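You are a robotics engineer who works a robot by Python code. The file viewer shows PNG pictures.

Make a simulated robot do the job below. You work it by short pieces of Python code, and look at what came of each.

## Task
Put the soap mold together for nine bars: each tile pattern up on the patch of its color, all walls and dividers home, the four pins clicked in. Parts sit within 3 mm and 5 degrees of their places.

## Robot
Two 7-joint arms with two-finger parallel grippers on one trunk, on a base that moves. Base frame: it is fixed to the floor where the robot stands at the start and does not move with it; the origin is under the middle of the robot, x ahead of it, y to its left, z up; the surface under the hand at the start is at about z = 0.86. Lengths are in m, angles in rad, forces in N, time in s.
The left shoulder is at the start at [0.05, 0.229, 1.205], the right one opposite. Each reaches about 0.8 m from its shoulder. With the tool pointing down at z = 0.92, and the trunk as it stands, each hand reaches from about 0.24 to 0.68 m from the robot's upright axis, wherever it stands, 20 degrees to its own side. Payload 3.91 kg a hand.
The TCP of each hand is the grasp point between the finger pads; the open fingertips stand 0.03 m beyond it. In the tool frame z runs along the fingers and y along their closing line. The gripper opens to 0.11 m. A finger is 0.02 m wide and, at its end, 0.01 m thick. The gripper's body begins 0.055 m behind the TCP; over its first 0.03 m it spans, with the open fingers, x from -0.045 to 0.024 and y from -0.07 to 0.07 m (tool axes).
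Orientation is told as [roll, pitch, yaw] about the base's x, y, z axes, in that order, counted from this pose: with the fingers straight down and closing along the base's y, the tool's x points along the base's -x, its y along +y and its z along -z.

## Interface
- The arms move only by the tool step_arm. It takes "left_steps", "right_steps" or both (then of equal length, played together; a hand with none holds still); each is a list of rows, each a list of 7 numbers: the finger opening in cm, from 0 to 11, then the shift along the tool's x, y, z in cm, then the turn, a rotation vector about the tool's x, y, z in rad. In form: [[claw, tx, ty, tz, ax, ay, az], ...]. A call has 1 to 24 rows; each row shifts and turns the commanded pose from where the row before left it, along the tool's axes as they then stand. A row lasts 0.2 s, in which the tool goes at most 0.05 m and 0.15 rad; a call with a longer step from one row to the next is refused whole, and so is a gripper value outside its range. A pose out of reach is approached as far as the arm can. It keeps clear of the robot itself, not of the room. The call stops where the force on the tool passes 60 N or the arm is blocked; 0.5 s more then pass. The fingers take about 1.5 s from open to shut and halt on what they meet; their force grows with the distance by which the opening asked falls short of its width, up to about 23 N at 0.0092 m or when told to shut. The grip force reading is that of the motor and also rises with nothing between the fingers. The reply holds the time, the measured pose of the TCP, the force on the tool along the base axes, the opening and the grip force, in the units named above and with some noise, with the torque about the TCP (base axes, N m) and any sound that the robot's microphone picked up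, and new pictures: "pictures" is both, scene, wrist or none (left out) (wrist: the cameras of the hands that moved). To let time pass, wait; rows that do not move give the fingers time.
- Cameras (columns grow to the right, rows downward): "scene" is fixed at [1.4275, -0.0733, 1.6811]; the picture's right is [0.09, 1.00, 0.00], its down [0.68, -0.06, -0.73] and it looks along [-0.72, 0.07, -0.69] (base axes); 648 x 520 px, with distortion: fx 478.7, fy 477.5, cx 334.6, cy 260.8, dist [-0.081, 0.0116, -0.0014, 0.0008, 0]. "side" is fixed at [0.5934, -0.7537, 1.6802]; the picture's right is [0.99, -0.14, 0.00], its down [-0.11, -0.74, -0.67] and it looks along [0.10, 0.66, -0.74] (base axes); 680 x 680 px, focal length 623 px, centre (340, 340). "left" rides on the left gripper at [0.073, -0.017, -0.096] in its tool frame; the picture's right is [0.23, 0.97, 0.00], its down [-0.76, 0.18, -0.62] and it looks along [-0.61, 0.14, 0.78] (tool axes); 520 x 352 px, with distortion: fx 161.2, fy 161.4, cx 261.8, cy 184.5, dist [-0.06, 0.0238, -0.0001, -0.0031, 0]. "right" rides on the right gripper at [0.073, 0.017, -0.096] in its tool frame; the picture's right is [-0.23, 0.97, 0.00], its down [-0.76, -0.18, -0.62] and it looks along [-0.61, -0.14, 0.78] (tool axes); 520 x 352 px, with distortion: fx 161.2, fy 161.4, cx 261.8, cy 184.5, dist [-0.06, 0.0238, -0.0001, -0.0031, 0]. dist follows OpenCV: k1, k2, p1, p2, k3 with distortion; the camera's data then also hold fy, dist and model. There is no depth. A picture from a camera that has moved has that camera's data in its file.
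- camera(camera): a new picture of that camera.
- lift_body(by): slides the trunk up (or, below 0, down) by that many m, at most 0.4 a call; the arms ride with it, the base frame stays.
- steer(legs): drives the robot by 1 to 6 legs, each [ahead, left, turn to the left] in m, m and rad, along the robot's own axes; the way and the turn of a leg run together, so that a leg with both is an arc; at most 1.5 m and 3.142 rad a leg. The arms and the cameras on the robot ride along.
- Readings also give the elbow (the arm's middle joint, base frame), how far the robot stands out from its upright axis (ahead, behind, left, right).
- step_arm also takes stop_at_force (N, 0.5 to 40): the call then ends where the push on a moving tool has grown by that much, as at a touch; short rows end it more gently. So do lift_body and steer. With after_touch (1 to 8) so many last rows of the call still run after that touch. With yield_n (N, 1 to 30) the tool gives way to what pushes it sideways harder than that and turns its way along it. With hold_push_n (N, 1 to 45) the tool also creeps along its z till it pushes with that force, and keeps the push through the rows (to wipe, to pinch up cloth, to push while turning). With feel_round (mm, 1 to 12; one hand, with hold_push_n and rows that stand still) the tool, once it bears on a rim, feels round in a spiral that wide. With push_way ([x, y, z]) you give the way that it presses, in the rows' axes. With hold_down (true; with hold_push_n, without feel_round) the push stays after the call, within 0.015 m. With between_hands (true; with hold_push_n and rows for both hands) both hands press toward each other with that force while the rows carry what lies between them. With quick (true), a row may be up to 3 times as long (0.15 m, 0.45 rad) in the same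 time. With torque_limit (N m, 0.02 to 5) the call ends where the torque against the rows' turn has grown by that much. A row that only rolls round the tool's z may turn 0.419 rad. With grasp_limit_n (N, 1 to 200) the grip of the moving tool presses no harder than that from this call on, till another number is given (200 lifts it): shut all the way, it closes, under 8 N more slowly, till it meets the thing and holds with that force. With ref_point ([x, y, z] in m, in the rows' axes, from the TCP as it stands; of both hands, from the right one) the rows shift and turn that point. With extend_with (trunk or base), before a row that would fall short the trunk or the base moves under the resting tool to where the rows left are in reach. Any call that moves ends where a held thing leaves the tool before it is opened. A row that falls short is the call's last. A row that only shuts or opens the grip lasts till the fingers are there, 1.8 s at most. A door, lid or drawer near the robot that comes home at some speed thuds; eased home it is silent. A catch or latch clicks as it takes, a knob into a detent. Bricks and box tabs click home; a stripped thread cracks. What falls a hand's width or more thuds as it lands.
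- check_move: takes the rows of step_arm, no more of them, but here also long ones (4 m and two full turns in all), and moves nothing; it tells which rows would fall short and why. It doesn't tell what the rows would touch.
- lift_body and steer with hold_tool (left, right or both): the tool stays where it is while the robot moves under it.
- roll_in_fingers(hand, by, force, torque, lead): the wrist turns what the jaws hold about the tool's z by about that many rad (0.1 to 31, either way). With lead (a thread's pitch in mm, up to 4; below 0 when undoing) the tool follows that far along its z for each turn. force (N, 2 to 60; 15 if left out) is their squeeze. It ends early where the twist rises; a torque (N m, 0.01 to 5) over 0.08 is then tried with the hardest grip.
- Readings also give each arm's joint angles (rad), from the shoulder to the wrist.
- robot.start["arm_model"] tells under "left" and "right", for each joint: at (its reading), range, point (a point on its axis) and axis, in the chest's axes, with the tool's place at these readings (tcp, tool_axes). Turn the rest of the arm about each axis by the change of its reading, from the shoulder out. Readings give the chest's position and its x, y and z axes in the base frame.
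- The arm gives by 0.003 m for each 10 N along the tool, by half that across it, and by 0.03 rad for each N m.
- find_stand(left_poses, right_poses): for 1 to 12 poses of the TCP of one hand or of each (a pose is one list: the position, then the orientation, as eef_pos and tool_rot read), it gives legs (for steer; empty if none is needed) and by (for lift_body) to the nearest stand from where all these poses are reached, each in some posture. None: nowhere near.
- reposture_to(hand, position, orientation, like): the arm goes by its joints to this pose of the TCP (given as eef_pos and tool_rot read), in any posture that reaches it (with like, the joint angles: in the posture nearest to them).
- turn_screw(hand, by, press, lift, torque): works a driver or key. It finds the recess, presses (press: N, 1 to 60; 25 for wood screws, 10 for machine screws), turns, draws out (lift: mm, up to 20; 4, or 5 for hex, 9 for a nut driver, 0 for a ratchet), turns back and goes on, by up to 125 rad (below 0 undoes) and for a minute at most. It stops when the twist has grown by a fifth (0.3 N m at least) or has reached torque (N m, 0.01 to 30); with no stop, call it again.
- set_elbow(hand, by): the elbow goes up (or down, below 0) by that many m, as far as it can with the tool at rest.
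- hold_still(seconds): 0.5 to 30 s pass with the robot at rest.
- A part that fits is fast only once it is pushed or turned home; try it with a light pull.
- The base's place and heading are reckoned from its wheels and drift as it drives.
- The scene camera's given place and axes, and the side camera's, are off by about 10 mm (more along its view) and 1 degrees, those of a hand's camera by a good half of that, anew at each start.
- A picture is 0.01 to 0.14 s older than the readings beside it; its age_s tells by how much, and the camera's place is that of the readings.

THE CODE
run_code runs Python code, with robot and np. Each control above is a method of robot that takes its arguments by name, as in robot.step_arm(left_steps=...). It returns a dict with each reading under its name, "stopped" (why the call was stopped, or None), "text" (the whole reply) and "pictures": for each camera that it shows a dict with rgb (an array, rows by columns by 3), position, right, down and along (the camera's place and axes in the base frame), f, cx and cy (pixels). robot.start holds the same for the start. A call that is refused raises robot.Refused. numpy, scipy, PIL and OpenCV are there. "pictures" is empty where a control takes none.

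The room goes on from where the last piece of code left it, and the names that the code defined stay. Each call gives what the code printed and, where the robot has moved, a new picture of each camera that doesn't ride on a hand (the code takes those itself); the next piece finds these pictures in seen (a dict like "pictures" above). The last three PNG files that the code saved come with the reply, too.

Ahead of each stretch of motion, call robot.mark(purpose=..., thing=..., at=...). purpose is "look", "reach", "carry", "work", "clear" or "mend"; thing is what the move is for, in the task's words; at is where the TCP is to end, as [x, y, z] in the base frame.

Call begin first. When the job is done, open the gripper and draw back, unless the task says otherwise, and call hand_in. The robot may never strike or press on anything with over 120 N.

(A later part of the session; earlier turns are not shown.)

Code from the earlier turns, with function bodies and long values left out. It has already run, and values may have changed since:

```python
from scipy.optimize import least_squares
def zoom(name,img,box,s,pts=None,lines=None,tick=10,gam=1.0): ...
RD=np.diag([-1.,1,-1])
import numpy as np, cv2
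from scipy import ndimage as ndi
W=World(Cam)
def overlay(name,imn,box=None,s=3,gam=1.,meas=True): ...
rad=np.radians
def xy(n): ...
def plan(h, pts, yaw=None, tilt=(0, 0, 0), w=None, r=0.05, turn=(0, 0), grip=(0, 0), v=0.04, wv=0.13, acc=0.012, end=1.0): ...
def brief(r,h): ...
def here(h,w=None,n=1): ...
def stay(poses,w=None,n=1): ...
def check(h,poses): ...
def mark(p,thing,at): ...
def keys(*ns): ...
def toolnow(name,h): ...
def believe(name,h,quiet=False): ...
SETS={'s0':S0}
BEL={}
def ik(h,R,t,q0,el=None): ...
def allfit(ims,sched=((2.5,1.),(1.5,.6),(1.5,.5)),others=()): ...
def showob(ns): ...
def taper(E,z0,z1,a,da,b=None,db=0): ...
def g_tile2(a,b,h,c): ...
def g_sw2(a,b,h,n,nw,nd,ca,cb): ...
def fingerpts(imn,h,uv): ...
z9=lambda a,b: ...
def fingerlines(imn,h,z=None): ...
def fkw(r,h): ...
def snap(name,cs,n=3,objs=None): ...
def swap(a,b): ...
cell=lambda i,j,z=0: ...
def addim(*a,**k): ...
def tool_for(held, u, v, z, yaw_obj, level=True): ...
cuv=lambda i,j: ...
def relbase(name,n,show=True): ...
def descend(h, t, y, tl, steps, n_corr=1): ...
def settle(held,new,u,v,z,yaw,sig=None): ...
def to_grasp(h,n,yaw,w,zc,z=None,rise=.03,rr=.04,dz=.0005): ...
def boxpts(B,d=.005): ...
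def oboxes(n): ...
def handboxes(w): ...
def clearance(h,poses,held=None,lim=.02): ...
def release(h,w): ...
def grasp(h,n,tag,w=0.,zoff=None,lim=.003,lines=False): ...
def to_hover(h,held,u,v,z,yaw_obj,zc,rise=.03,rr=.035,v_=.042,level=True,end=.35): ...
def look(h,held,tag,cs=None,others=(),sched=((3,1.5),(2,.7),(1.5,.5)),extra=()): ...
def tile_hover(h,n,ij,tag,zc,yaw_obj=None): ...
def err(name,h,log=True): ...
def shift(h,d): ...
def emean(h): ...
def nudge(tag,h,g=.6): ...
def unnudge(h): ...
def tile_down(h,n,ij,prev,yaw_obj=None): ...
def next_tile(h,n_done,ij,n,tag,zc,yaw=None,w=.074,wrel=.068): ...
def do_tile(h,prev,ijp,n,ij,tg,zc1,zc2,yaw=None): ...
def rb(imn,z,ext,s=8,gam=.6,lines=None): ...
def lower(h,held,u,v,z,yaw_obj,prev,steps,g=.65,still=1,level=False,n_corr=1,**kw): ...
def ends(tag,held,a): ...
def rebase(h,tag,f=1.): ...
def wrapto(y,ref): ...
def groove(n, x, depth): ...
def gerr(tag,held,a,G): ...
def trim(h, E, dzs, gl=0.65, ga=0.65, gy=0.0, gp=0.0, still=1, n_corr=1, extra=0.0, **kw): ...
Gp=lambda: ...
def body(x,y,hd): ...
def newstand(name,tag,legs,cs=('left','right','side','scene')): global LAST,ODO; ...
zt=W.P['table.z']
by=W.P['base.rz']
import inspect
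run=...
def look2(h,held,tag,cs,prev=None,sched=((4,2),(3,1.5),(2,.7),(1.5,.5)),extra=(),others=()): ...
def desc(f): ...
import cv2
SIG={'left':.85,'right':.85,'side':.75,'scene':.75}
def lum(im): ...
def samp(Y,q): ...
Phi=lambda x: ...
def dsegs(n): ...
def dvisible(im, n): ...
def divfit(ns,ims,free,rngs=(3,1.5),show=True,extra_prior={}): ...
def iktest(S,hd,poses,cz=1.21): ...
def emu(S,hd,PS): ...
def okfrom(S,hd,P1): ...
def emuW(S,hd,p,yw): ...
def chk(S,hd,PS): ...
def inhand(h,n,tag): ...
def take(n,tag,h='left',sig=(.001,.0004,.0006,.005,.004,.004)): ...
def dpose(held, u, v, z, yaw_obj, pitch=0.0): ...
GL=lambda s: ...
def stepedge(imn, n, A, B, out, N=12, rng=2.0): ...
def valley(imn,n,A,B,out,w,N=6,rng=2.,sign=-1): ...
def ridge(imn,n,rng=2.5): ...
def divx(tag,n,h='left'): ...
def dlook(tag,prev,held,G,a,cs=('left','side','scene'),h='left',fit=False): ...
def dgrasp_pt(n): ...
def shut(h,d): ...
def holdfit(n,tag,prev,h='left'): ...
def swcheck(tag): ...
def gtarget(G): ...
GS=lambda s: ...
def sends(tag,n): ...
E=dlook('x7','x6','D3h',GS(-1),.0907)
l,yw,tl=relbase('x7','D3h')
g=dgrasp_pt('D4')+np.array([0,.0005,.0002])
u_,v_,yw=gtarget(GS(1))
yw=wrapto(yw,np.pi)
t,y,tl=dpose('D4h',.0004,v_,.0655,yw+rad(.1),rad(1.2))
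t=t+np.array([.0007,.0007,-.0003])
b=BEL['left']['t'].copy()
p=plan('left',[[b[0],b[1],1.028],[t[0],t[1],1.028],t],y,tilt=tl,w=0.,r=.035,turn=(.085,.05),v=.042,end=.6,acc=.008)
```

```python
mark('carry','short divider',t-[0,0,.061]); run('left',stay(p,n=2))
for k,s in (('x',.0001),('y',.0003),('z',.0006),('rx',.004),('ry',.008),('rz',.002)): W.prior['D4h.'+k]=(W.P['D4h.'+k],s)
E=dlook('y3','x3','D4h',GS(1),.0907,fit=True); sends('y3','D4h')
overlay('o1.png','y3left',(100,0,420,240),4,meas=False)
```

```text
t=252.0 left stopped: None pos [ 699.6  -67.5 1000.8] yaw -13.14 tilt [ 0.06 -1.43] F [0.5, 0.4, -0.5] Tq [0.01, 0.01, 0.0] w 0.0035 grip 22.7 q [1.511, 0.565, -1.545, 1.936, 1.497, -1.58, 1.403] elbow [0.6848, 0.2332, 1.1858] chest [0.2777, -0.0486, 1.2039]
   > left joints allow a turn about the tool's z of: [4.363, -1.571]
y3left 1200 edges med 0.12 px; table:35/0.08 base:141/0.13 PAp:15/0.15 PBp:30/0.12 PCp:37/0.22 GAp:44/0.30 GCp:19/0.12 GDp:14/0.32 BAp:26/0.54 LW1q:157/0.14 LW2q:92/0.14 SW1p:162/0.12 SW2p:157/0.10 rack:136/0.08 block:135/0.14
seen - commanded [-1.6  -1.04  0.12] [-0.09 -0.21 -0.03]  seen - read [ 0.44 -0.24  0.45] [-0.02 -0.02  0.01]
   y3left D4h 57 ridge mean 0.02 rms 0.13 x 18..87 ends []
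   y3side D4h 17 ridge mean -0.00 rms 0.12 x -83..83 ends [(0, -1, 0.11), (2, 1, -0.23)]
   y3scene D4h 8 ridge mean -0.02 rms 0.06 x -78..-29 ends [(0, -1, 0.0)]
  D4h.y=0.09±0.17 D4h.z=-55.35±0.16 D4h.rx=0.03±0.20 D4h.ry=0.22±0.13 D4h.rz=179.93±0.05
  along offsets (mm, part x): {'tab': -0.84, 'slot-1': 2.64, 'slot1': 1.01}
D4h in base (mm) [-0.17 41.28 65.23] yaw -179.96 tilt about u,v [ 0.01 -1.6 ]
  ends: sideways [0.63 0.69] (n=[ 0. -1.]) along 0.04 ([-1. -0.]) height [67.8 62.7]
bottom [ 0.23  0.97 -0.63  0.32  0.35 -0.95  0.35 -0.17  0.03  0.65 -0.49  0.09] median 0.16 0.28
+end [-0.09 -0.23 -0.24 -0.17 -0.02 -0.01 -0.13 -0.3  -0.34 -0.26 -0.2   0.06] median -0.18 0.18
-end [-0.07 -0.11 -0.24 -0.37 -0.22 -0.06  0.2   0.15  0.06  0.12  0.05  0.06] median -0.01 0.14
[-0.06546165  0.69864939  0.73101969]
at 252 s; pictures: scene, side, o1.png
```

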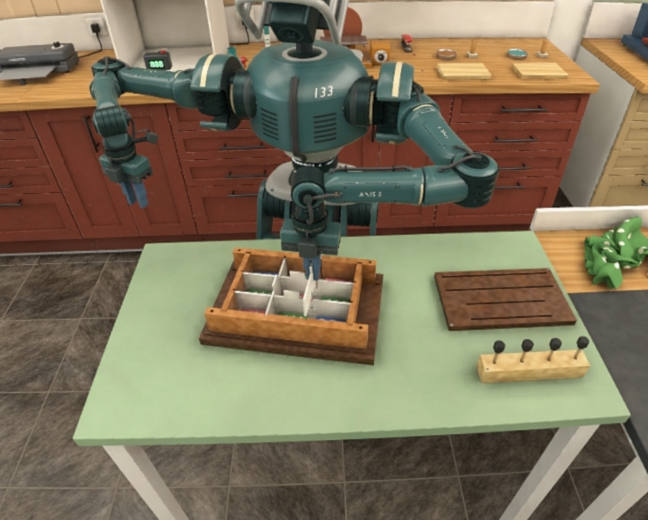

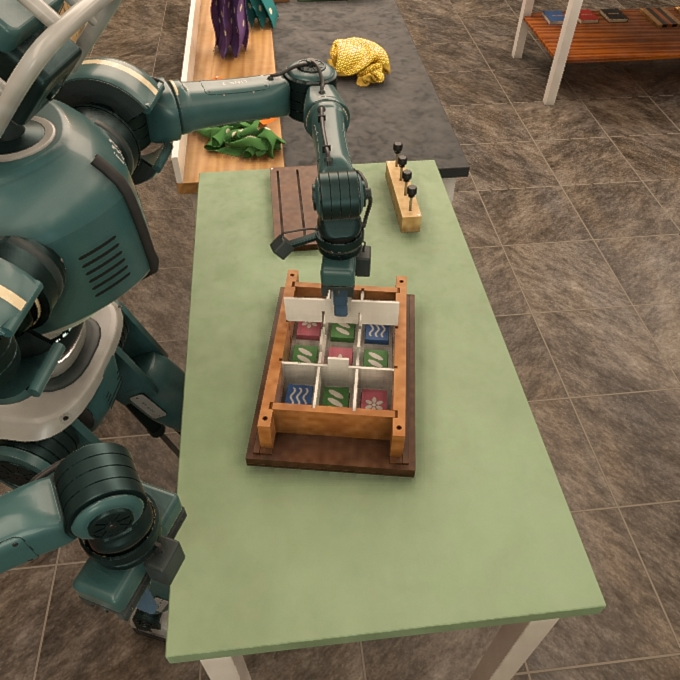

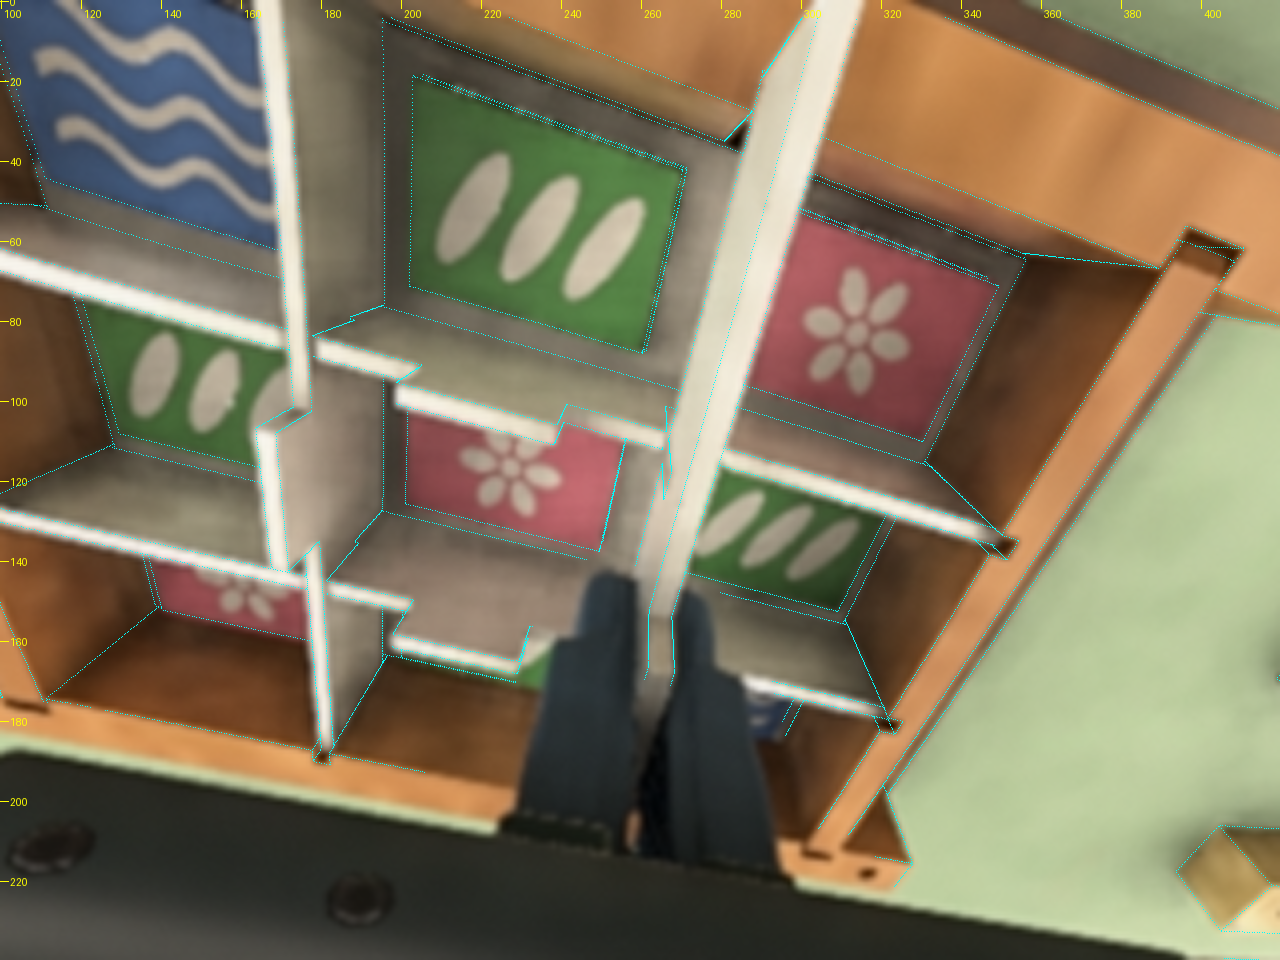

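```python
trim('left',E,[.4,.9,1,1,1,.9],gl=.8,ga=0,still=1,stop_at_force=3)
E=dlook('y4','y3','D4h',GS(1),.0907)
```

```text
t=253.6 left stopped: None pos [700.6 -65.9 996.8] yaw -13.13 tilt [ 0.17 -1.43] F [-0.3, 0.6, -0.4] Tq [0.03, 0.01, -0.01] w 0.0035 grip 23.2 q [1.503, 0.565, -1.55, 1.932, 1.487, -1.573, 1.398] elbow [0.6847, 0.2347, 1.1877] chest [0.2777, -0.0487, 1.2039]
   > left joints allow a turn about the tool's z of: [4.363, -1.571]
y4left 1110 edges med 0.12 px; table:39/0.06 base:103/0.15 PAp:17/0.18 PBp:30/0.09 PCp:37/0.17 GAp:28/0.39 GCp:27/0.11 GDp:13/0.34 BAp:24/0.60 LW1q:156/0.14 LW2q:89/0.15 SW1p:156/0.09 SW2p:129/0.11 rack:123/0.08 block:139/0.14
seen - commanded [-0.63 -1.2   0.45] [-0.08 -0.22 -0.08]  seen - read [ 0.38 -1.33 -0.39] [-0.01  0.01  0.01]
   y4left ridge residual px: 0.04 | 0.03   y4side ridge residual px: 0.01 | 0.07   y4scene ridge residual px: -0.02 | -0.10
  along offsets (mm, part x): {'tab': -0.04, 'slot-1': -0.11, 'slot1': 2.19}
D4h in base (mm) [ 0.81 41.88 60.36] yaw -180.00 tilt about u,v [ 0.02 -1.6 ]
  ends: sideways [0.1  0.02] (n=[ 0. -1.]) along -0.94 ([-1. -0.]) height [62.9 57.8]
at 254 s; pictures: scene, side
```

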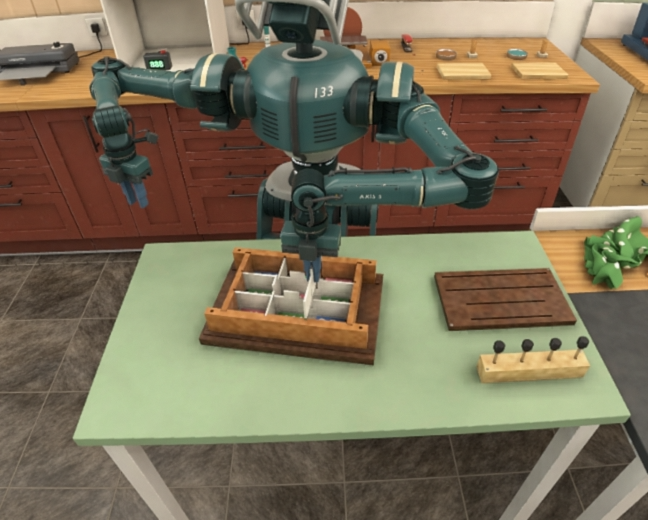

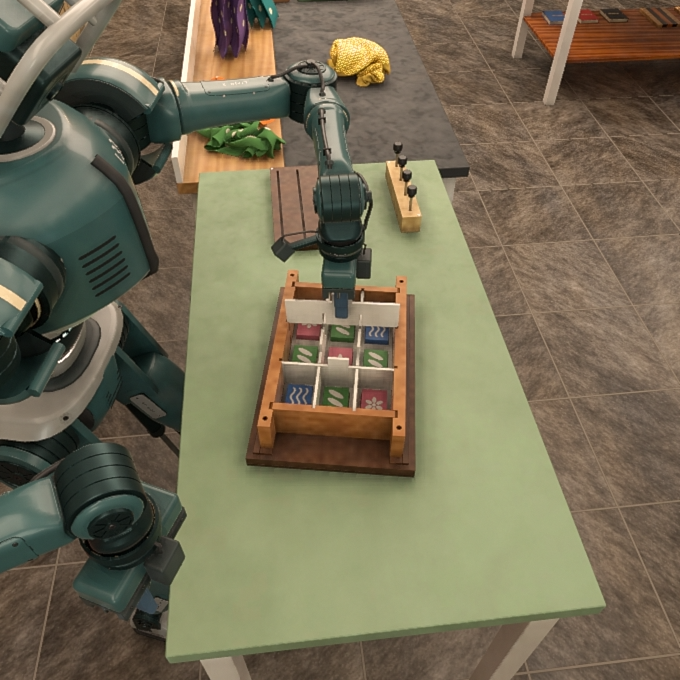

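```python
trim('left',E,[.8,1,1,1,.7],gl=0,ga=0,gp=.45,still=1,n_corr=2,stop_at_force=3)
E=dlook('y5','y4','D4h',GS(1),.0907)
```

```text
t=255.0 left stopped: None pos [700.3 -65.8 992.1] yaw -13.19 tilt [-0.06 -0.69] F [0.1, -0.4, 0.1] Tq [0.0, -0.01, -0.06] w 0.0035 grip 22.6 q [1.492, 0.567, -1.552, 1.925, 1.491, -1.569, 1.389] elbow [0.6859, 0.2344, 1.1832] chest [0.2777, -0.0486, 1.2039]
   > left joints allow a turn about the tool's z of: [4.363, -1.571]
y5left 1063 edges med 0.14 px; table:31/0.06 base:93/0.21 PAp:16/0.17 PBp:33/0.15 PCp:39/0.32 GAp:34/0.44 GCp:15/0.26 GDp:10/0.35 BAp:24/0.63 LW1q:170/0.16 LW2q:84/0.18 SW1p:142/0.10 SW2p:113/0.11 rack:125/0.08 block:134/0.16
seen - commanded [-0.9  -0.53  0.85] [-0.18 -0.13 -0.09]  seen - read [ 0.33 -0.7   0.19] [0.01 0.06 0.  ]
   y5left ridge residual px: 0.04 | -0.07   y5side ridge residual px: -0.04 | -0.08   y5scene ridge residual px: -0.03 | -0.13
  along offsets (mm, part x): {'tab': -1.14, 'slot-1': 1.72, 'slot1': 1.41}
D4h in base (mm) [-0.36 42.35 56.23] yaw 179.99 tilt about u,v [-0.1  -0.82]
  ends: sideways [-0.36 -0.47] (n=[ 0. -1.]) along 0.23 ([-1. -0.]) height [57.5 54.9]
at 255 s; pictures: scene, side
```

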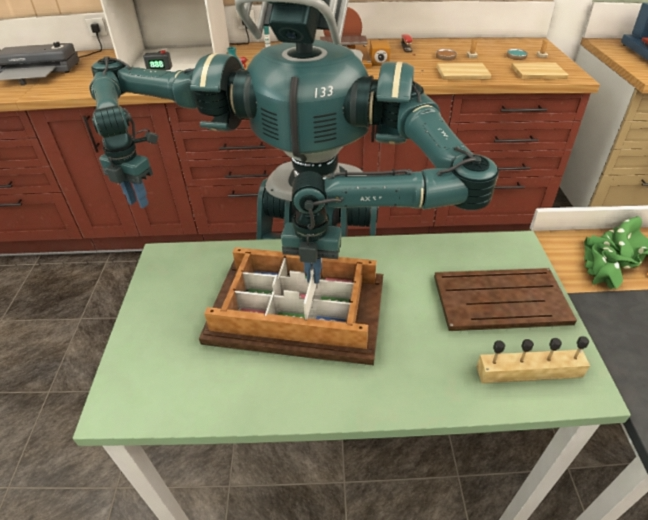

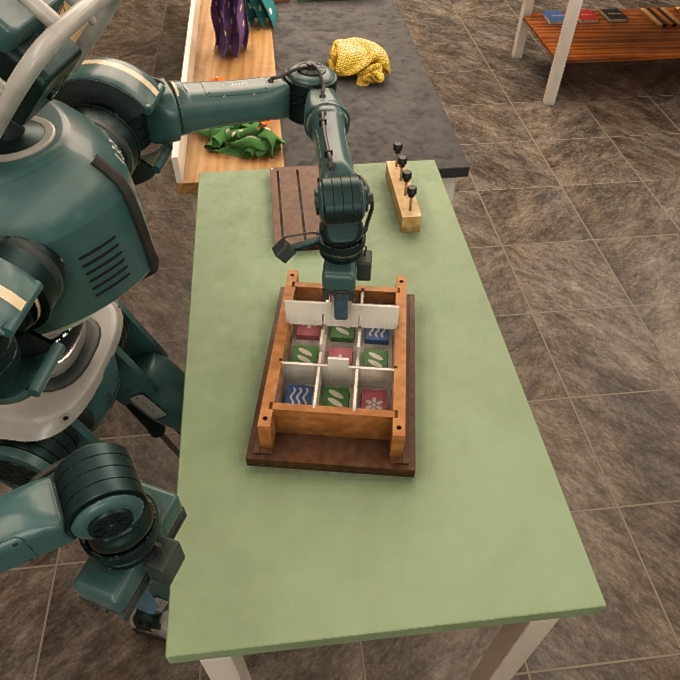

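```python
E['al']=.0013
trim('left',E,[2,3,4,5,5,3,2,2,3,5,5,4,3,2,1.6,1.3,1.1,1],gl=.9,ga=1,gy=0,gp=1,still=0,n_corr=3,stop_at_force=6)
E=dlook('y6','y5','D4h',GS(1),.0907)
```

```text
t=258.9 left stopped: None pos [702.  -66.9 939.7] yaw -13.25 tilt [-0.17  0.17] F [0.9, 1.4, 4.2] Tq [0.04, -0.07, -0.02] w 0.0035 grip 23.3 q [1.422, 0.555, -1.628, 1.883, 1.41, -1.477, 1.37] elbow [0.6829, 0.2326, 1.1617] chest [0.2775, -0.0486, 1.2028]
   > left joints allow a turn about the tool's z of: [4.363, -1.571]
y6left 836 edges med 0.16 px; table:17/0.11 base:7/0.39 PAp:6/0.21 PBp:9/0.21 PCp:56/0.48 GAp:61/0.45 GCp:2/0.52 GDp:22/0.25 BAp:36/0.78 LW1q:141/0.10 LW2q:26/0.10 SW1p:81/0.20 SW2p:196/0.14 rack:77/0.12 block:99/0.16
seen - commanded [-0.56 -1.06  1.88] [-0.34 -0.2  -0.11]  seen - read [ 0.35 -0.92  0.58] [-0.02 -0.05  0.03]
   y6left ridge residual px: 0.08 | 0.11   y6side ridge residual px: -0.16 | -0.23   y6scene ridge residual px: -0.13 | -0.10
  along offsets (mm, part x): {'tab': -0.09, 'slot-1': -3.17, 'slot1': -3.4}
D4h in base (mm) [ 0.7  41.41  4.25] yaw 179.97 tilt about u,v [-0.24 -0.1 ]
  ends: sideways [0.62 0.44] (n=[ 0. -1.]) along -0.83 ([-1. -0.]) height [4.4 4.1]
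at 259 s; pictures: scene, side
```

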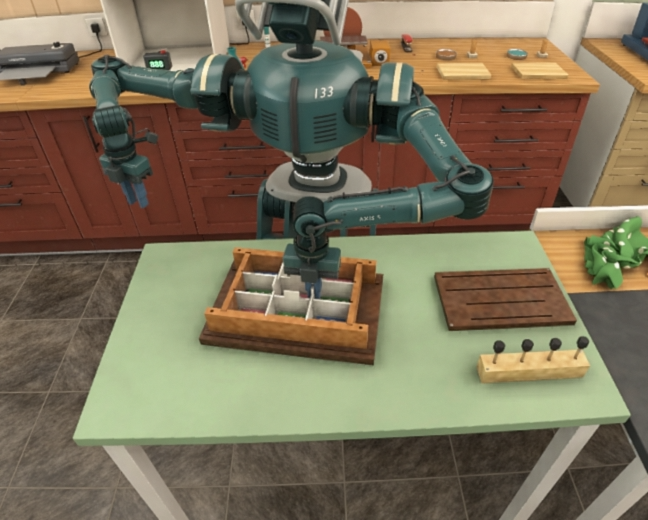

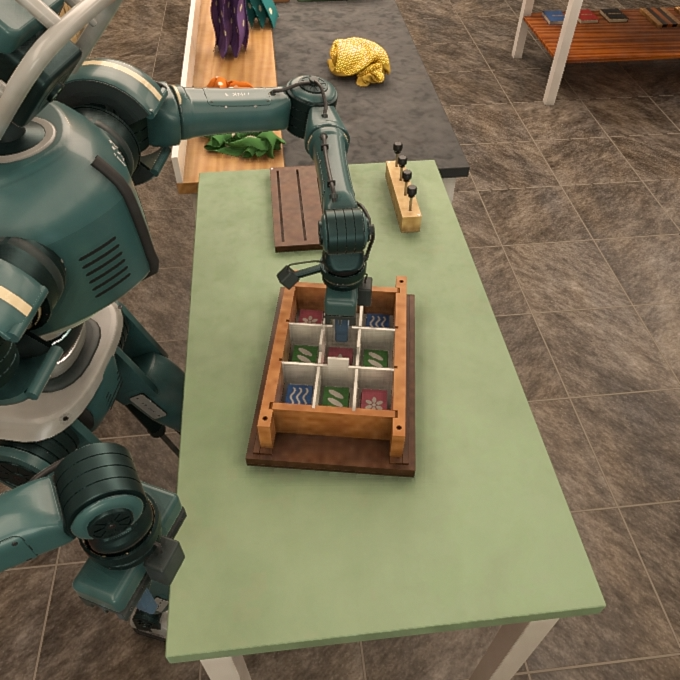

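```python
for i in range(1,5): print(i,(W.v('pin%d'%i)[:3]*1e3).round(1))
R,t=W.pose('block'); print([ (R.T@(W.pose('pin%d'%i)[1]-t)*1e3).round(1) for i in range(1,5)])
def sideview(name,imn,P0,s=8,ext=(-16,16,30,105)):
    # picture of the plane through the pin's axis that faces the camera (mm)
    im=W.im[imn]; C=W.cam(im); d=C.pos-P0; d[2]=0; d/=np.linalg.norm(d); ex=np.array([-d[1],d[0],0])
    xs=np.arange(ext[0],ext[1],1/s)*1e-3; zs=np.arange(ext[3],ext[2],-1/s)*1e-3
    X=P0+xs[None,:,None]*ex+zs[:,None,None]*np.array([0,0,1.]); q=C.proj(X.reshape(-1,3)).reshape(len(zs),len(xs),2).astype(np.float32)
    o=cv2.remap(im['img'],q[...,0],q[...,1],cv2.INTER_CUBIC); o=(255*(np.clip(o,0,255)/255)**.7).astype(np.uint8).copy()
    for z in range(int(ext[2]),int(ext[3]),5):
        y=int((ext[3]-z)*s); cv2.line(o,(0,y),(8,y),(255,0,0),1); cv2.putText(o,str(z),(10,y+4),0,.35,(255,0,0),1)
    for x in range(-15,16,5): cv2.line(o,(int((x-ext[0])*s),0),(int((x-ext[0])*s),10),(255,0,0),1)
    el=np.degrees(np.arctan2(C.pos[2]-P0[2]-.085,np.hypot(*(C.pos-P0)[:2]))); print(name,imn,'elevation %.0f'%el)
    return o
from PIL import Image
Image.fromarray(np.hstack([sideview(n,i,W.pose(n)[1]) for n,i in(('pin3','y2left'),('pin2','y2left'),('pin2','x2left'),('pin1','x2left'),('pin2','y6scene'),('pin1','y6side'))])).save('z1.png')
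zoom('z2.png',W.im['y2left']['img'],(330,60,520,300),5,gam=.7)
zoom('z3.png',W.im['x2left']['img'],(330,60,520,300),5,gam=.7)
```

```text
1 [899.2 271.9   0. ]
2 [901.2 327.2   0. ]
3 [903.8 382.4   0. ]
4 [906.  437.2   0. ]
[array([ -1. , -84.1,   0. ]), array([ -1.4, -28.8,   0. ]), array([-1.1, 26.4,  0. ]), array([-1.3, 81.3,  0. ])]
pin3 y2left elevation 24
pin2 y2left elevation 21
pin2 x2left elevation 18
pin1 x2left elevation 16
pin2 y6scene elevation 48
pin1 y6side elevation 34
at 259 s; pictures: z1.png, z2.png, z3.png
```

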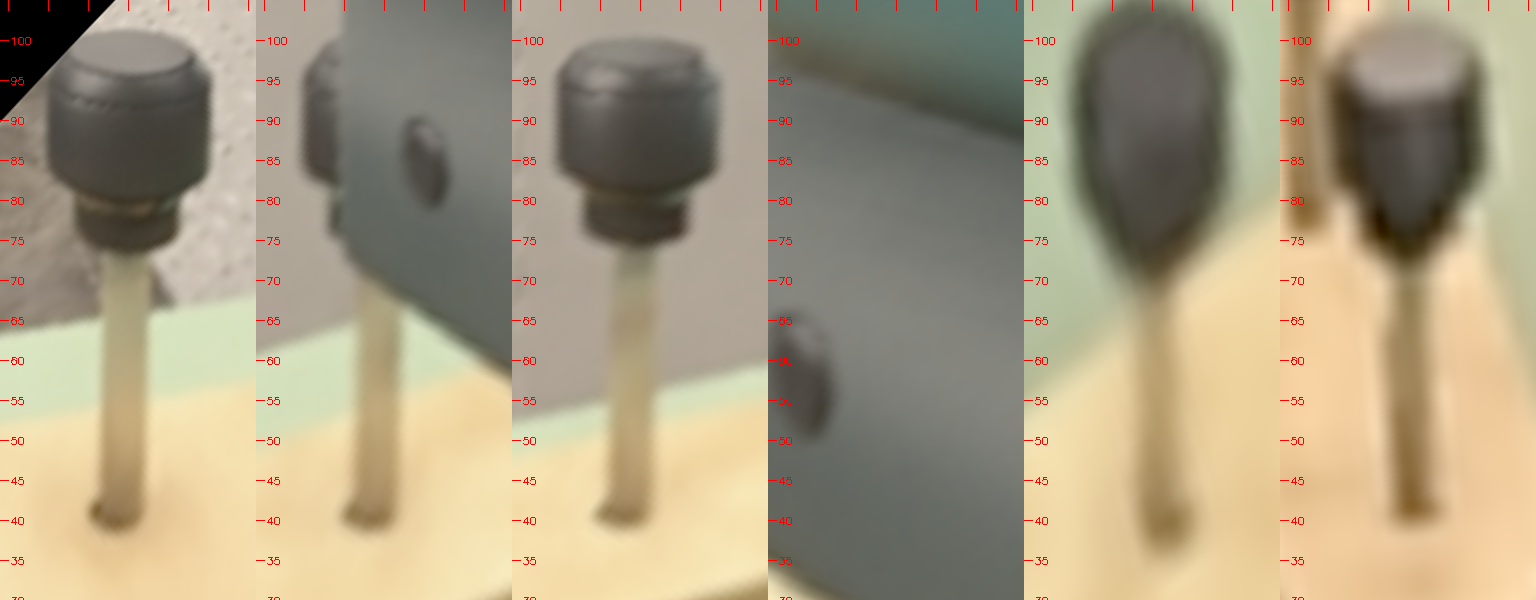

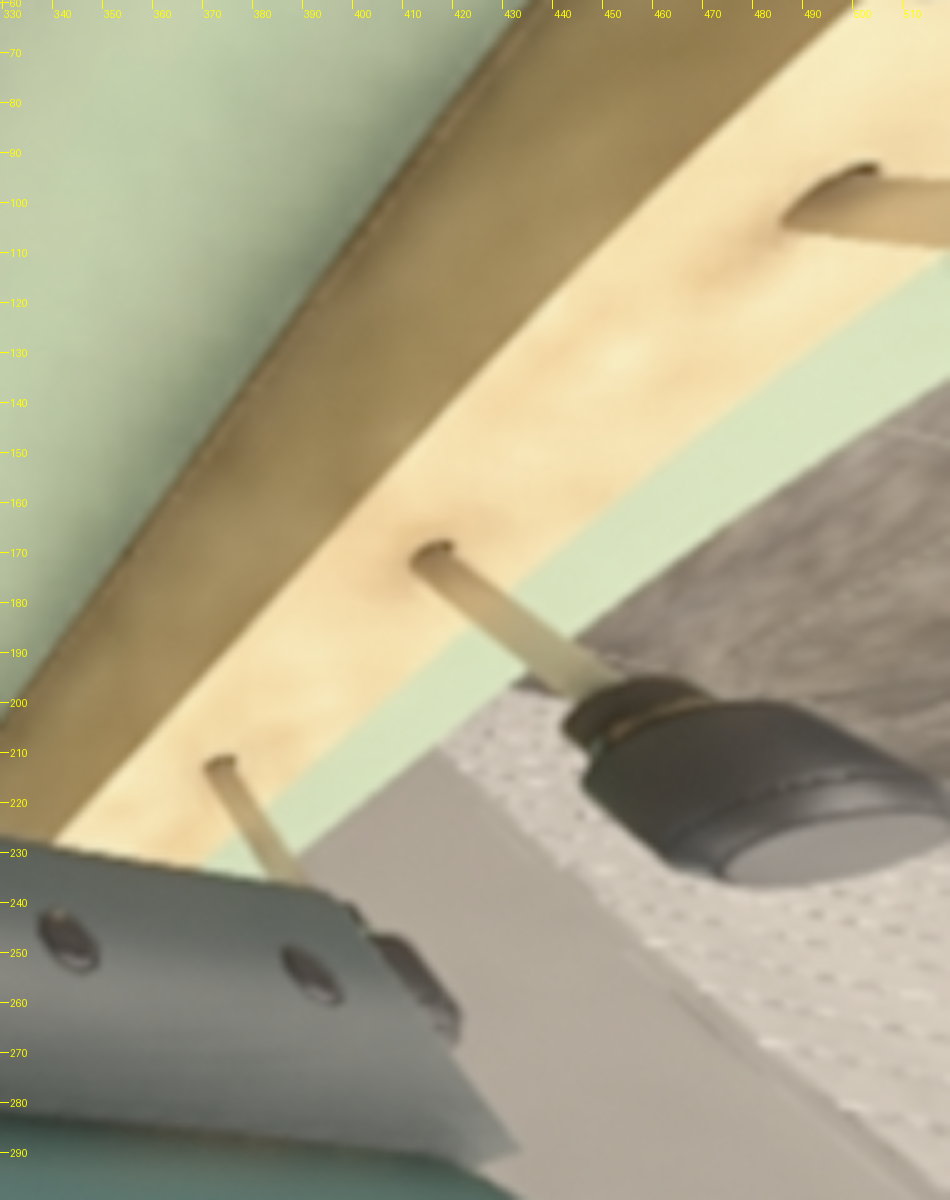

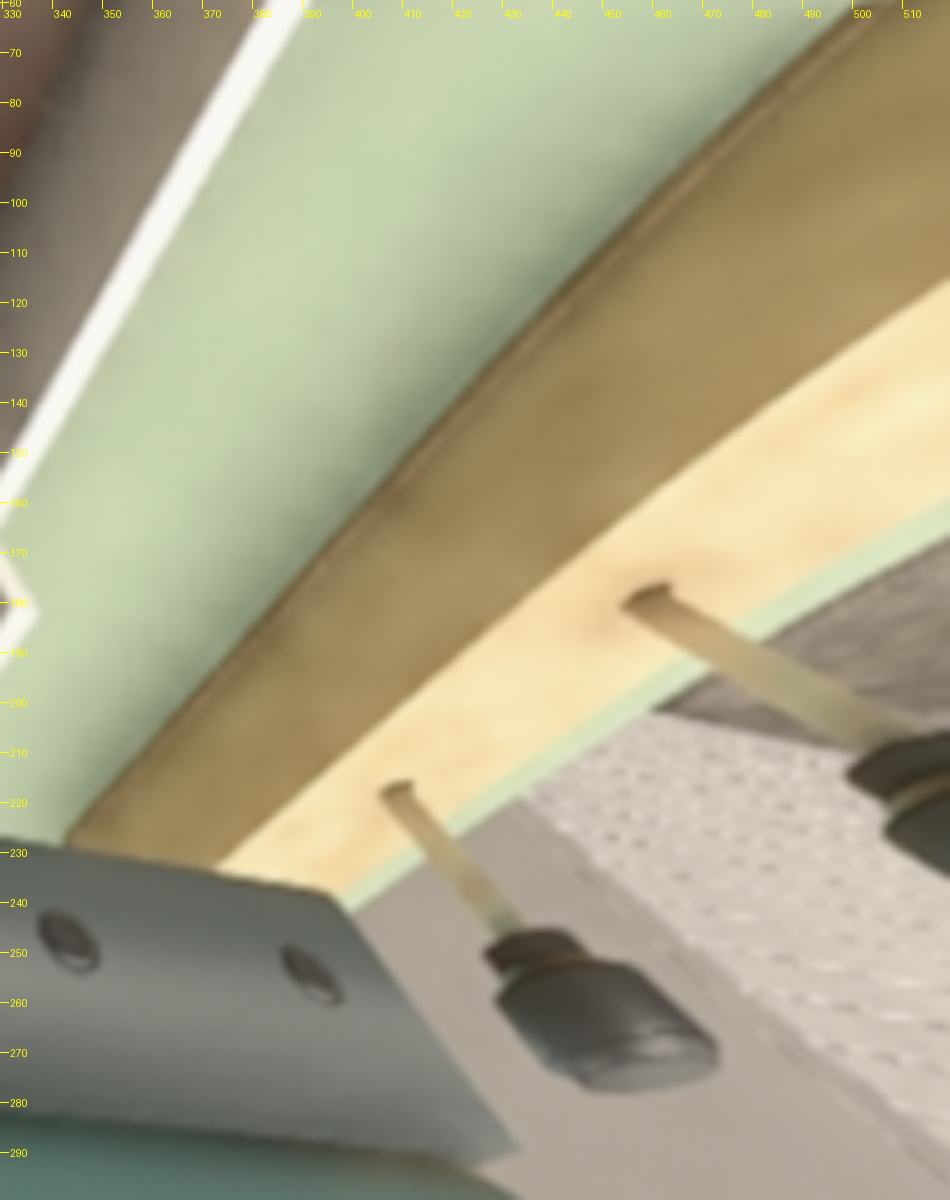

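```python
l,yw,tl=relbase('y6','D4h')
mark('clear','short divider',BEL['left']['t']+[0,0,.06]); release('left',.02)
settle('D4h','D4p',l[0],l[1],.0045,np.pi,sig=[.001,.001,.0007,.02,.002,.005])
W.P['P.h']=.099
PZ=zt+.109
b=BEL['left']['t'].copy(); g=np.array([*xy('pin1'),PZ])+[0,.0003,0]
p=plan('left',[[b[0],b[1],1.016],[g[0],g[1],1.016],g],by,w=.034,r=.03,turn=(.06,.05),grip=(.065,.05),v=.044,end=.5)
print(len(p)); check('left',p); clearance('left',p)
mark('reach','pin',g); run('left',stay(p,n=1))
look2('left',None,'z1',['left','side','scene'],'y2')
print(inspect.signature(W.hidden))
Image.fromarray(np.hstack([sideview(n,i,W.pose(n)[1]) for n,i in(('pin1','z1left'),('pin2','z1left'),('pin1','z1scene'),('pin1','z1side'))])).save('z1.png')
overlay('o1.png','z1left',(120,40,440,260),4,meas=False)
```

```text
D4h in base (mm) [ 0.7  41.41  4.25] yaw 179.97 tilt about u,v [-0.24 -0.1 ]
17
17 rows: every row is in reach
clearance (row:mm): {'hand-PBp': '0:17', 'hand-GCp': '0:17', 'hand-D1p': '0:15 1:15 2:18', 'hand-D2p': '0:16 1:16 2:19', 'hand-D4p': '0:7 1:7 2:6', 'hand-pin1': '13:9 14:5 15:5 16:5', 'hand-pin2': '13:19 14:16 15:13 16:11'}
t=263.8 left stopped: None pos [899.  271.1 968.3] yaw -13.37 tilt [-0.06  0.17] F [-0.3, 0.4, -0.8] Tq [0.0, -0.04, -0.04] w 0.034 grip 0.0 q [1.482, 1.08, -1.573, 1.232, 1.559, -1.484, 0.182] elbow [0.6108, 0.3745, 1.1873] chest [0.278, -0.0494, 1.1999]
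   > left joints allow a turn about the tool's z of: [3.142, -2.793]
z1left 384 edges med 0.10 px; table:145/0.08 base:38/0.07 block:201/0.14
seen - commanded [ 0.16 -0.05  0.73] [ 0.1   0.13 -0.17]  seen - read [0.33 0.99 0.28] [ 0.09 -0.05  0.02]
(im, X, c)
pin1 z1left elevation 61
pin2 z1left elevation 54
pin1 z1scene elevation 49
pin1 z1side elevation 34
at 264 s; pictures: scene, side, z1.png, o1.png
```

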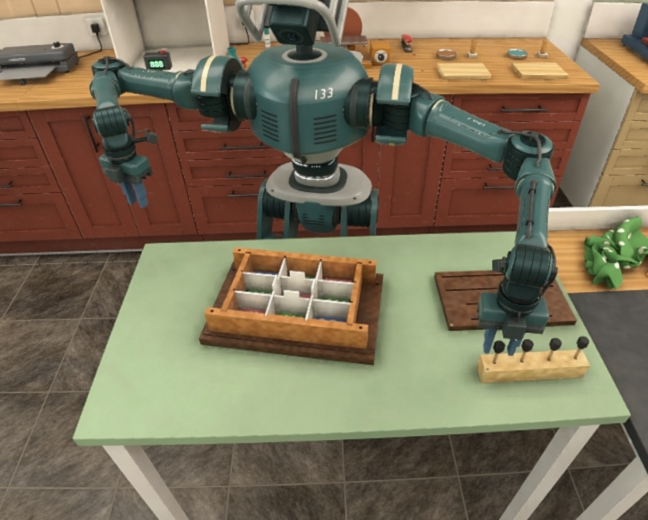

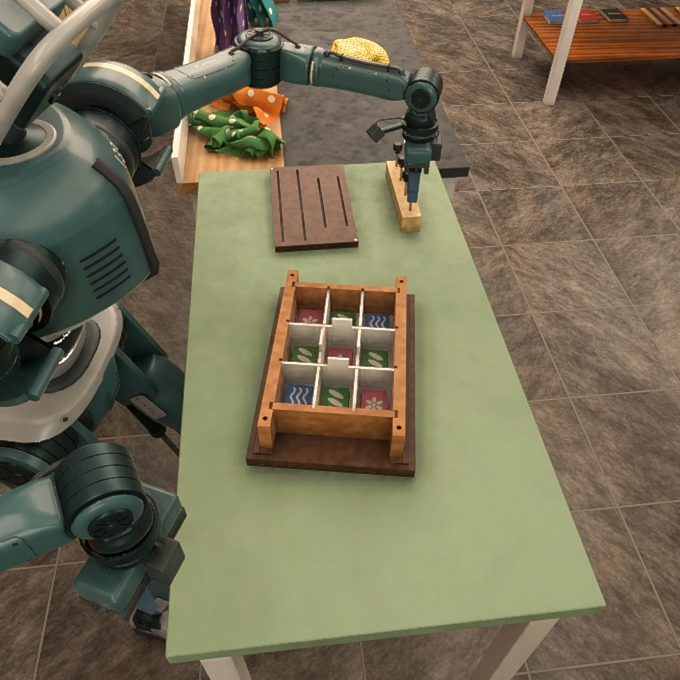

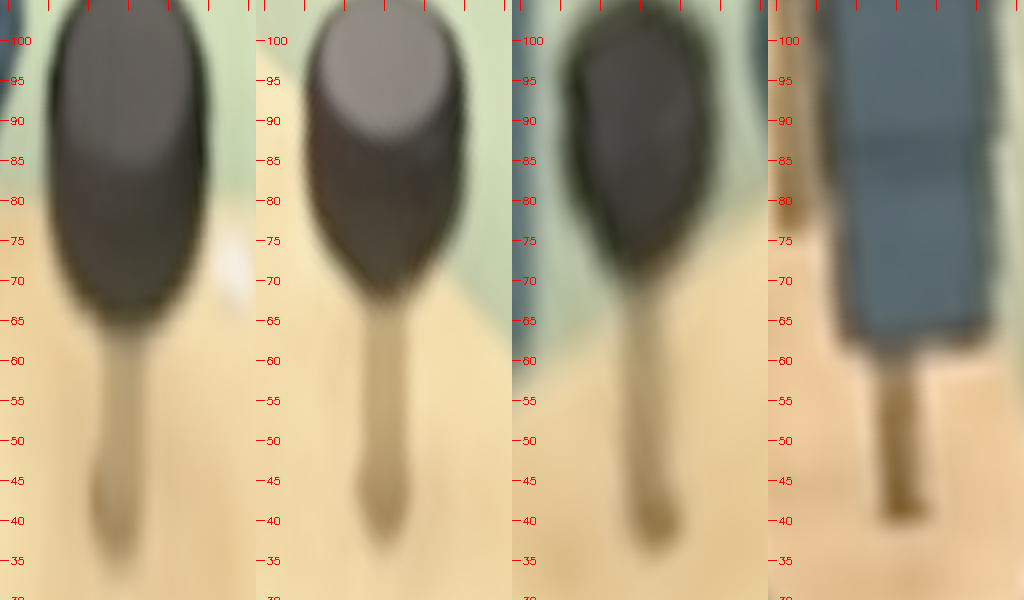

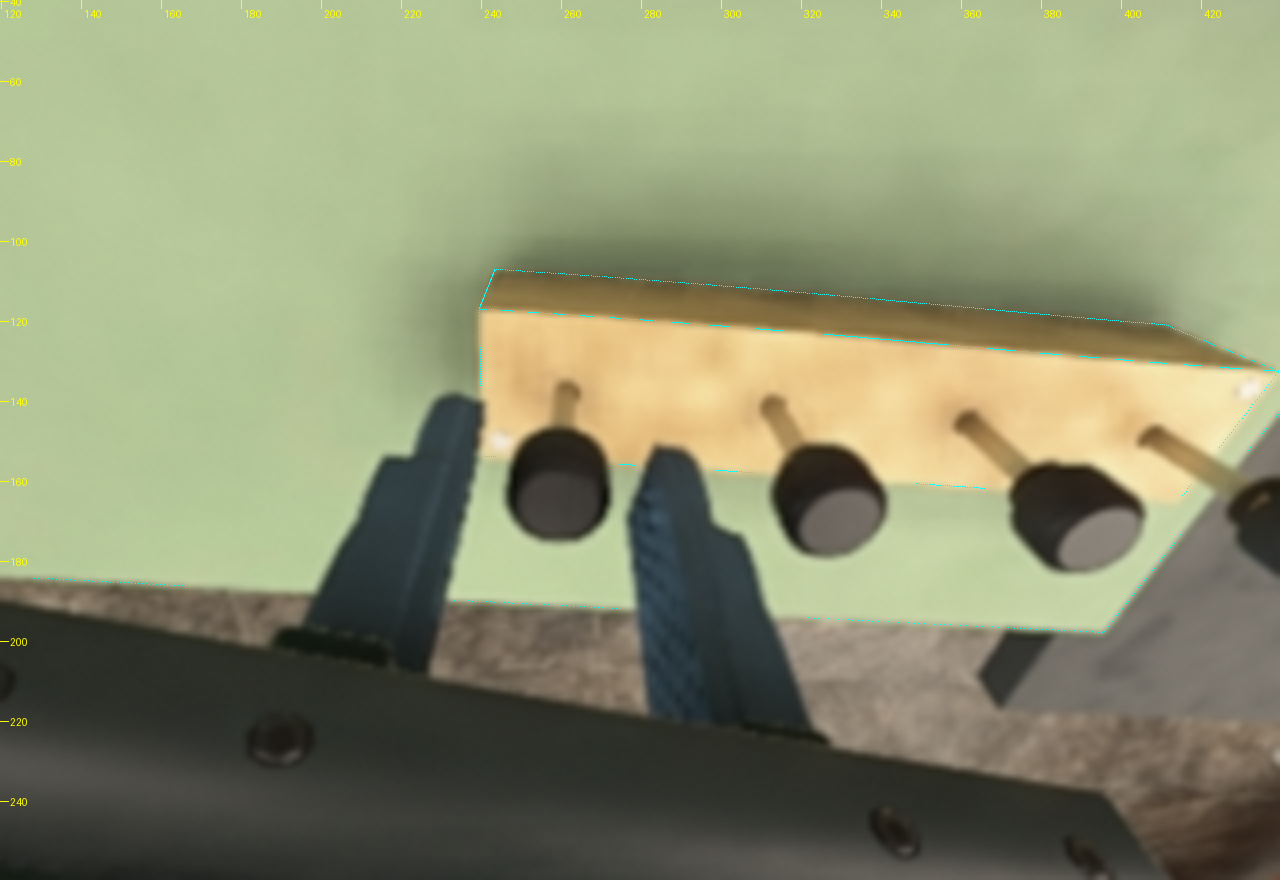

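```python
from scipy.spatial import ConvexHull
for k,v,s in(('P.r',.003,.0003),('P.R',.01,.0003),('P.k0',.083,.002),('P.k1',.0965,.002),('P.h',.099,.002),('P.rt',.0075,.001),('P.c0',.076,.002),('P.rc',.0065,.0005),('P.tip',.004,.005)):
    W.P[k]=v; W.prior[k]=(v,s)
RINGS={'knob':[('P.R','P.k0'),('P.R','P.k1'),('P.rt','P.h')],'collar':[('P.rc','P.c0'),('P.rc','P.k0')]}
def ringpt(rg,a): return np.c_[W.P[rg[0]]*np.cos(a),W.P[rg[0]]*np.sin(a),np.full(np.shape(a),W.P[rg[1]])]
def rgb_lin(im):
    if 'L' not in im: im['L']=((np.clip(im['img'],0,255)/255.)**2.2).astype(np.float32)
    return im['L']
def samp3(I,q): return np.stack([samp(I[...,c],q) for c in range(3)],-1)
def seen_ok(im,n,Xw,q):
    Hh,Ww=im['img'].shape[:2]; ok=(q[:,0]>5)&(q[:,0]<Ww-6)&(q[:,1]>5)&(q[:,1]<Hh-6)
    if im['cam'] in W.bodymask:
        m=W.bodymask[im['cam']]; ok&=~m[np.clip(q[:,1].round().astype(int),0,Hh-1),np.clip(q[:,0].round().astype(int),0,Ww-1)].astype(bool)
    return ok
def knobobs(imn,n,rng=2.,parts=('knob','collar'),half=False):
    im=W.im[imn]; C=W.cam(im); R,t=W.pose(n,im); a=np.linspace(0,2*np.pi,72,endpoint=False); H_={}; out=[]
    for p_,rgs in RINGS.items():
        X=np.vstack([ringpt(r,a) for r in rgs]); q=C.proj(X@R.T+t); H_[p_]=(q,ConvexHull(q).vertices)
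    ax=C.proj(np.array([[0,0,z] for z in np.linspace(.045,.076,20)])@R.T+t); sc=np.linalg.norm(C.proj((R@np.array([0,0,.08])+t+C.R[:,0]*1e-3)[None])-C.proj((R@np.array([0,0,.08])+t)[None])) if C.R.shape==(3,3) else 1
    for p_ in parts:
        q,hv=H_[p_]; o='collar' if p_=='knob' else 'knob'; oq=H_[o][0][H_[o][1]].astype(np.float32); c=q.mean(0); last=None
        for i,j in zip(hv,np.roll(hv,-1)):
            d=q[j]-q[i]; L=np.linalg.norm(d); nr=np.array([d[1],-d[0]])/max(L,1e-9); nr*=np.sign(nr@(q[i]-c))
            for f in np.arange(0,1,min(1,1.5/max(L,1e-6))):
                u=q[i]+d*f
                if last is not None and np.linalg.norm(u-last)<1.5: continue
                last=u
                if cv2.pointPolygonTest(oq,(float(u[0]),float(u[1])),True)>-2 or np.linalg.norm(ax-u,axis=1).min()<3*sc+1.5: continue
                if not seen_ok(im,n,None,u[None])[0]: continue
                ds=np.arange(-rng-2,rng+2.01,.1); pf=samp(lum(im)**(1/2.2),u+ds[:,None]*nr); g=ndi.gaussian_filter1d(pf,5,order=1,mode='nearest')*10; g[abs(ds)>rng]=0; k=g.argmax()
                if g[k]<.06 or abs(ds[k])>rng-.1: continue
                out.append((RINGS[p_][i//72],a[i%72],RINGS[p_][j//72],a[j%72],f,u+ds[k]*nr,nr))
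    return out
def shaftobs(imn,n,z0,z1,rng=2.):
    im=W.im[imn]; C=W.cam(im); R,t=W.pose(n,im); pr=lambda X:C.proj(np.atleast_2d(X)@R.T+t)[0]; sg=SIG[im['cam']]; I=rgb_lin(im)**.7; out=[]; z=z0
    e=np.cross(R.T@(C.pos-t),[0,0,1]); e/=np.linalg.norm(e)
    while z<=z1:
        X=np.array([0,0,z]); q=pr(X); tg=pr(X+[0,0,1e-3])-q; mm=1e-3/np.linalg.norm(tg); tg/=np.linalg.norm(tg); nr=np.array([-tg[1],tg[0]]); zz=z; z+=1.5*mm
        if not seen_ok(im,n,None,q[None])[0]: continue
        wp=abs((pr(X+e*W.P['P.r'])-pr(X-e*W.P['P.r']))@nr); hw=wp/2+2*sg+.4; ds=np.arange(-hw-rng,hw+rng+.01,.2); pf=np.mean([samp3(I,q+k*tg+ds[:,None]*nr) for k in(-.6,0,.6)],0); best=None
        for c in np.arange(-rng,rng+.01,.05):
            k=abs(ds-c)<=hw; u=ds[k]-c; M=np.c_[1-Phi((u+wp/2)/sg),Phi((u+wp/2)/sg)-Phi((u-wp/2)/sg),Phi((u-wp/2)/sg)]
            co=np.linalg.lstsq(M,pf[k],rcond=None)[0]; amp=min(np.linalg.norm(co[1]-co[0]),np.linalg.norm(co[1]-co[2]))
            if amp<.04: continue
            er=np.sqrt(((M@co-pf[k])**2).sum(1).mean())/amp
            if best is None or er<best[0]: best=(er,c)
        if best and best[0]<.2 and abs(best[1])<rng-.04: out.append((zz,q+best[1]*nr,nr,best[0]))
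    return out
def pinfit(spec,free,rngs=(2.5,1.5),show=True,pts=()):
    # spec: (picture, pin, knob parts, shaft z range); pts: (picture, pin, parameter giving z on the axis, pixel, direction, sigma)
    for rng in rngs:
        ob=[(i,n,knobobs(i,n,rng,kp) if kp else [],shaftobs(i,n,*zr,rng) if zr else []) for i,n,kp,zr in spec]
        def res(x,det=False):
            for k,v in zip(free,x): W.P[k]=v
            o=[]; D=[]
            for i,n,K,S in ob:
                im=W.im[i]; C=W.cam(im); R,t=W.pose(n,im); rk=rs=np.zeros(0)
                if K:
                    X=np.array([ringpt(a,b)[0]*(1-f)+ringpt(c,d)[0]*f for a,b,c,d,f,_,_ in K]); rk=((C.proj(X@R.T+t)-np.array([k[5] for k in K]))*np.array([k[6] for k in K])).sum(1)-.25
                    o.append(rk/(.25*np.sqrt(max(len(rk),10)/10)))
                if S:
                    X=np.array([[0,0,s[0]] for s in S]); rs=((C.proj(X@R.T+t)-np.array([s[1] for s in S]))*np.array([s[2] for s in S])).sum(1); o.append(rs/(.2*np.sqrt(max(len(rs),4)/4)))
                D.append((i,n,rk,rs))
            for i,n,zk,q,d,s in pts:
                im=W.im[i]; R,t=W.pose(n,im); o.append([(W.cam(im).proj((R@np.array([0,0,W.P[zk]])+t)[None])[0]-q)@d/s])
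            if det: return D
            return np.concatenate(o+[[(W.P[k]-W.prior[k][0])/W.prior[k][1] for k in free]])
        s=least_squares(res,[W.P[k] for k in free],x_scale=1e-3,loss='soft_l1',f_scale=1.5); res(s.x)
    sd=np.sqrt(np.diag(np.linalg.inv(s.jac.T@s.jac)))
    if show:
        for i,n,rk,rs in res(s.x,True): print('  ',i,n,*(['knob %d mean %.2f rms %.2f'%(len(rk),rk.mean(),rk.std())] if len(rk) else []),*(['shaft %d mean %.2f rms %.2f'%(len(rs),rs.mean(),rs.std())] if len(rs) else []))
        print('  '+' '.join('%s=%.2f±%.2f'%(k,v*(57.296 if k[-2:] in('rx','ry','rz') else 1e3),e*(57.296 if k[-2:] in('rx','ry','rz') else 1e3)) for k,v,e in zip(free,s.x,sd)))
PK=[]
for i in range(1,5):
    n='pin%d'%i; W.P[n+'.y']+=.002; W.P[n+'.rx']=.022; W.P[n+'.x']+=.001; W.P[n+'.ry']=-.011
    for k,s in(('x',.003),('y',.003),('rx',.03),('ry',.03)): W.prior[n+'.'+k]=(W.P[n+'.'+k],s); PK.append(n+'.'+k)
spec=[('z1left','pin%d'%i,('knob',),(.046,.06)) for i in(1,2,3)]+[('y6scene','pin%d'%i,('knob',),(.046,.066)) for i in(1,2,3,4)]+[('y6side','pin1',('knob',),(.045,.068)),('y2left','pin3',('knob','collar'),(.045,.07)),('x2left','pin2',('knob','collar'),(.045,.07)),('y2left','pin4',None,(.045,.06)),('y2left','pin2',None,(.045,.065))]
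pinfit(spec,PK+['P.R','P.k0','P.k1','P.h','P.rt','P.c0','P.rc'])
def pinpt(n,z,im=None):
    R,t=W.pose(n,im); return t+R@np.array([0,0,z])
R,t=W.pose('block')
for i in range(1,5): print(i,'knob',(pinpt('pin%d'%i,.09)*1e3).round(1),'mid-hole in block',(R.T@(pinpt('pin%d'%i,.022)-t)*1e3).round(1))
print(toolnow('z1','left')[1])
```

```text
z1left pin1 knob 33 mean 0.04 rms 0.12 shaft 4 mean 0.07 rms 0.25
   z1left pin2 knob 35 mean 0.02 rms 0.15 shaft 5 mean -0.02 rms 0.02
   z1left pin3 knob 35 mean -0.06 rms 0.15 shaft 6 mean -0.01 rms 0.03
   y6scene pin1 knob 14 mean -0.03 rms 0.10 shaft 5 mean 0.06 rms 0.02
   y6scene pin2 knob 13 mean -0.00 rms 0.27 shaft 5 mean 0.18 rms 0.04
   y6scene pin3 knob 13 mean 0.04 rms 0.19 shaft 5 mean 0.07 rms 0.05
   y6scene pin4 knob 14 mean -0.00 rms 0.08 shaft 5 mean -0.00 rms 0.09
   y6side pin1 knob 12 mean -0.01 rms 0.16 shaft 7 mean -0.02 rms 0.10
   y2left pin3 knob 68 mean 0.00 rms 0.16 shaft 21 mean 0.04 rms 0.25
   x2left pin2 knob 48 mean 0.01 rms 0.26 shaft 18 mean 0.18 rms 0.15
   y2left pin4 shaft 7 mean 0.09 rms 0.40
   y2left pin2 shaft 11 mean -0.11 rms 0.13
  pin1.x=900.27±0.51 pin1.y=273.34±0.28 pin1.rx=0.88±0.20 pin1.ry=-0.86±0.35 pin2.x=902.72±0.27 pin2.y=328.43±0.19 pin2.rx=0.70±0.14 pin2.ry=-0.75±0.20 pin3.x=904.75±0.25 pin3.y=383.79±0.19 pin3.rx=0.99±0.14 pin3.ry=-0.47±0.18 pin4.x=906.60±0.69 pin4.y=439.66±0.31 pin4.rx=1.85±0.35 pin4.ry=-0.25±0.53 P.R=10.33±0.04 P.k0=84.64±0.14 P.k1=95.57±0.15 P.h=98.73±0.12 P.rt=8.00±0.17 P.c0=76.60±0.17 P.rc=6.74±0.11
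1 knob [898.9 272.  948.6] mid-hole in block [ -0.3 -83.   22. ]
2 knob [901.5 327.3 948.6] mid-hole in block [ -0.2 -27.8  22. ]
3 knob [904.  382.2 948.6] mid-hole in block [-0.4 27.5 22. ]
4 knob [906.2 436.8 948.6] mid-hole in block [-0.8 83.1 22. ]
[0.89931353 0.27213609 0.96836584]
at 264 s; pictures: none, as the robot has not moved
```

```python
for k in ('P.R','P.k0','P.k1','P.h','P.rt','P.c0','P.rc'): W.prior[k]=(W.P[k],.0002)
shut('left',(0,.0006))
def pintake(n,tag,prev,h='left'):
    look2(h,None,tag,[h,'side','scene'],prev)
    R,t=toolnow(tag,h); U=R@RD; Ro,to=W.pose(n); l=U.T@(to-t); ax=U.T@Ro[:,2]; N=n+'h'
    W.add(N,'pin',h,[l[0],0,l[2],0,ax[0],0],[.001,.0006,.0005,.006,.008,0]); swap(n,N)
    for i in SETS[tag]: W.im[i]['objs']=[N if o==n else o for o in W.im[i]['objs']]
    showob([N]); pinfit([(tag+h,N,None,(.046,.058)),(tag+'scene',N,None,(.046,.064)),(tag+'side',N,None,(.045,.06))],keys(N)[:5],rngs=(2,))
pintake('pin1','z2','z1')
zoom('z1.png',W.im['z2left']['img'],(215,110,305,200),10,gam=.7)
```

```text
t=264.8 left stopped: None pos [899.  271.  968.2] yaw -13.37 tilt [-0.06  0.17] F [-0.4, -0.3, -0.9] Tq [0.01, -0.03, -0.02] w 0.0193 grip 22.7 q [1.482, 1.08, -1.573, 1.232, 1.559, -1.484, 0.182] elbow [0.6108, 0.3745, 1.1873] chest [0.278, -0.0494, 1.1999]
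   > left joints allow a turn about the tool's z of: [3.142, -2.793]
z2left 391 edges med 0.10 px; table:153/0.07 base:37/0.06 block:201/0.15
seen - commanded [ 0.12 -0.74  0.43] [ 0.1   0.13 -0.17]  seen - read [0.43 0.97 0.08] [ 0.09 -0.05  0.02]
pin1h [   0.81    0.   -109.43] [ 0.   -0.78  0.  ] sd [0. 0. 0. 0. 0. 0.]
   z2left pin1h shaft 4 mean 0.09 rms 0.32
   z2scene pin1h shaft 4 mean -0.02 rms 0.00
   z2side pin1h shaft 5 mean 0.00 rms 0.10
  pin1h.x=0.87±0.41 pin1h.y=0.52±0.30 pin1h.z=-109.43±0.50 pin1h.rx=-0.02±0.31 pin1h.ry=-0.81±0.42
at 265 s; pictures: scene, side, z1.png
```

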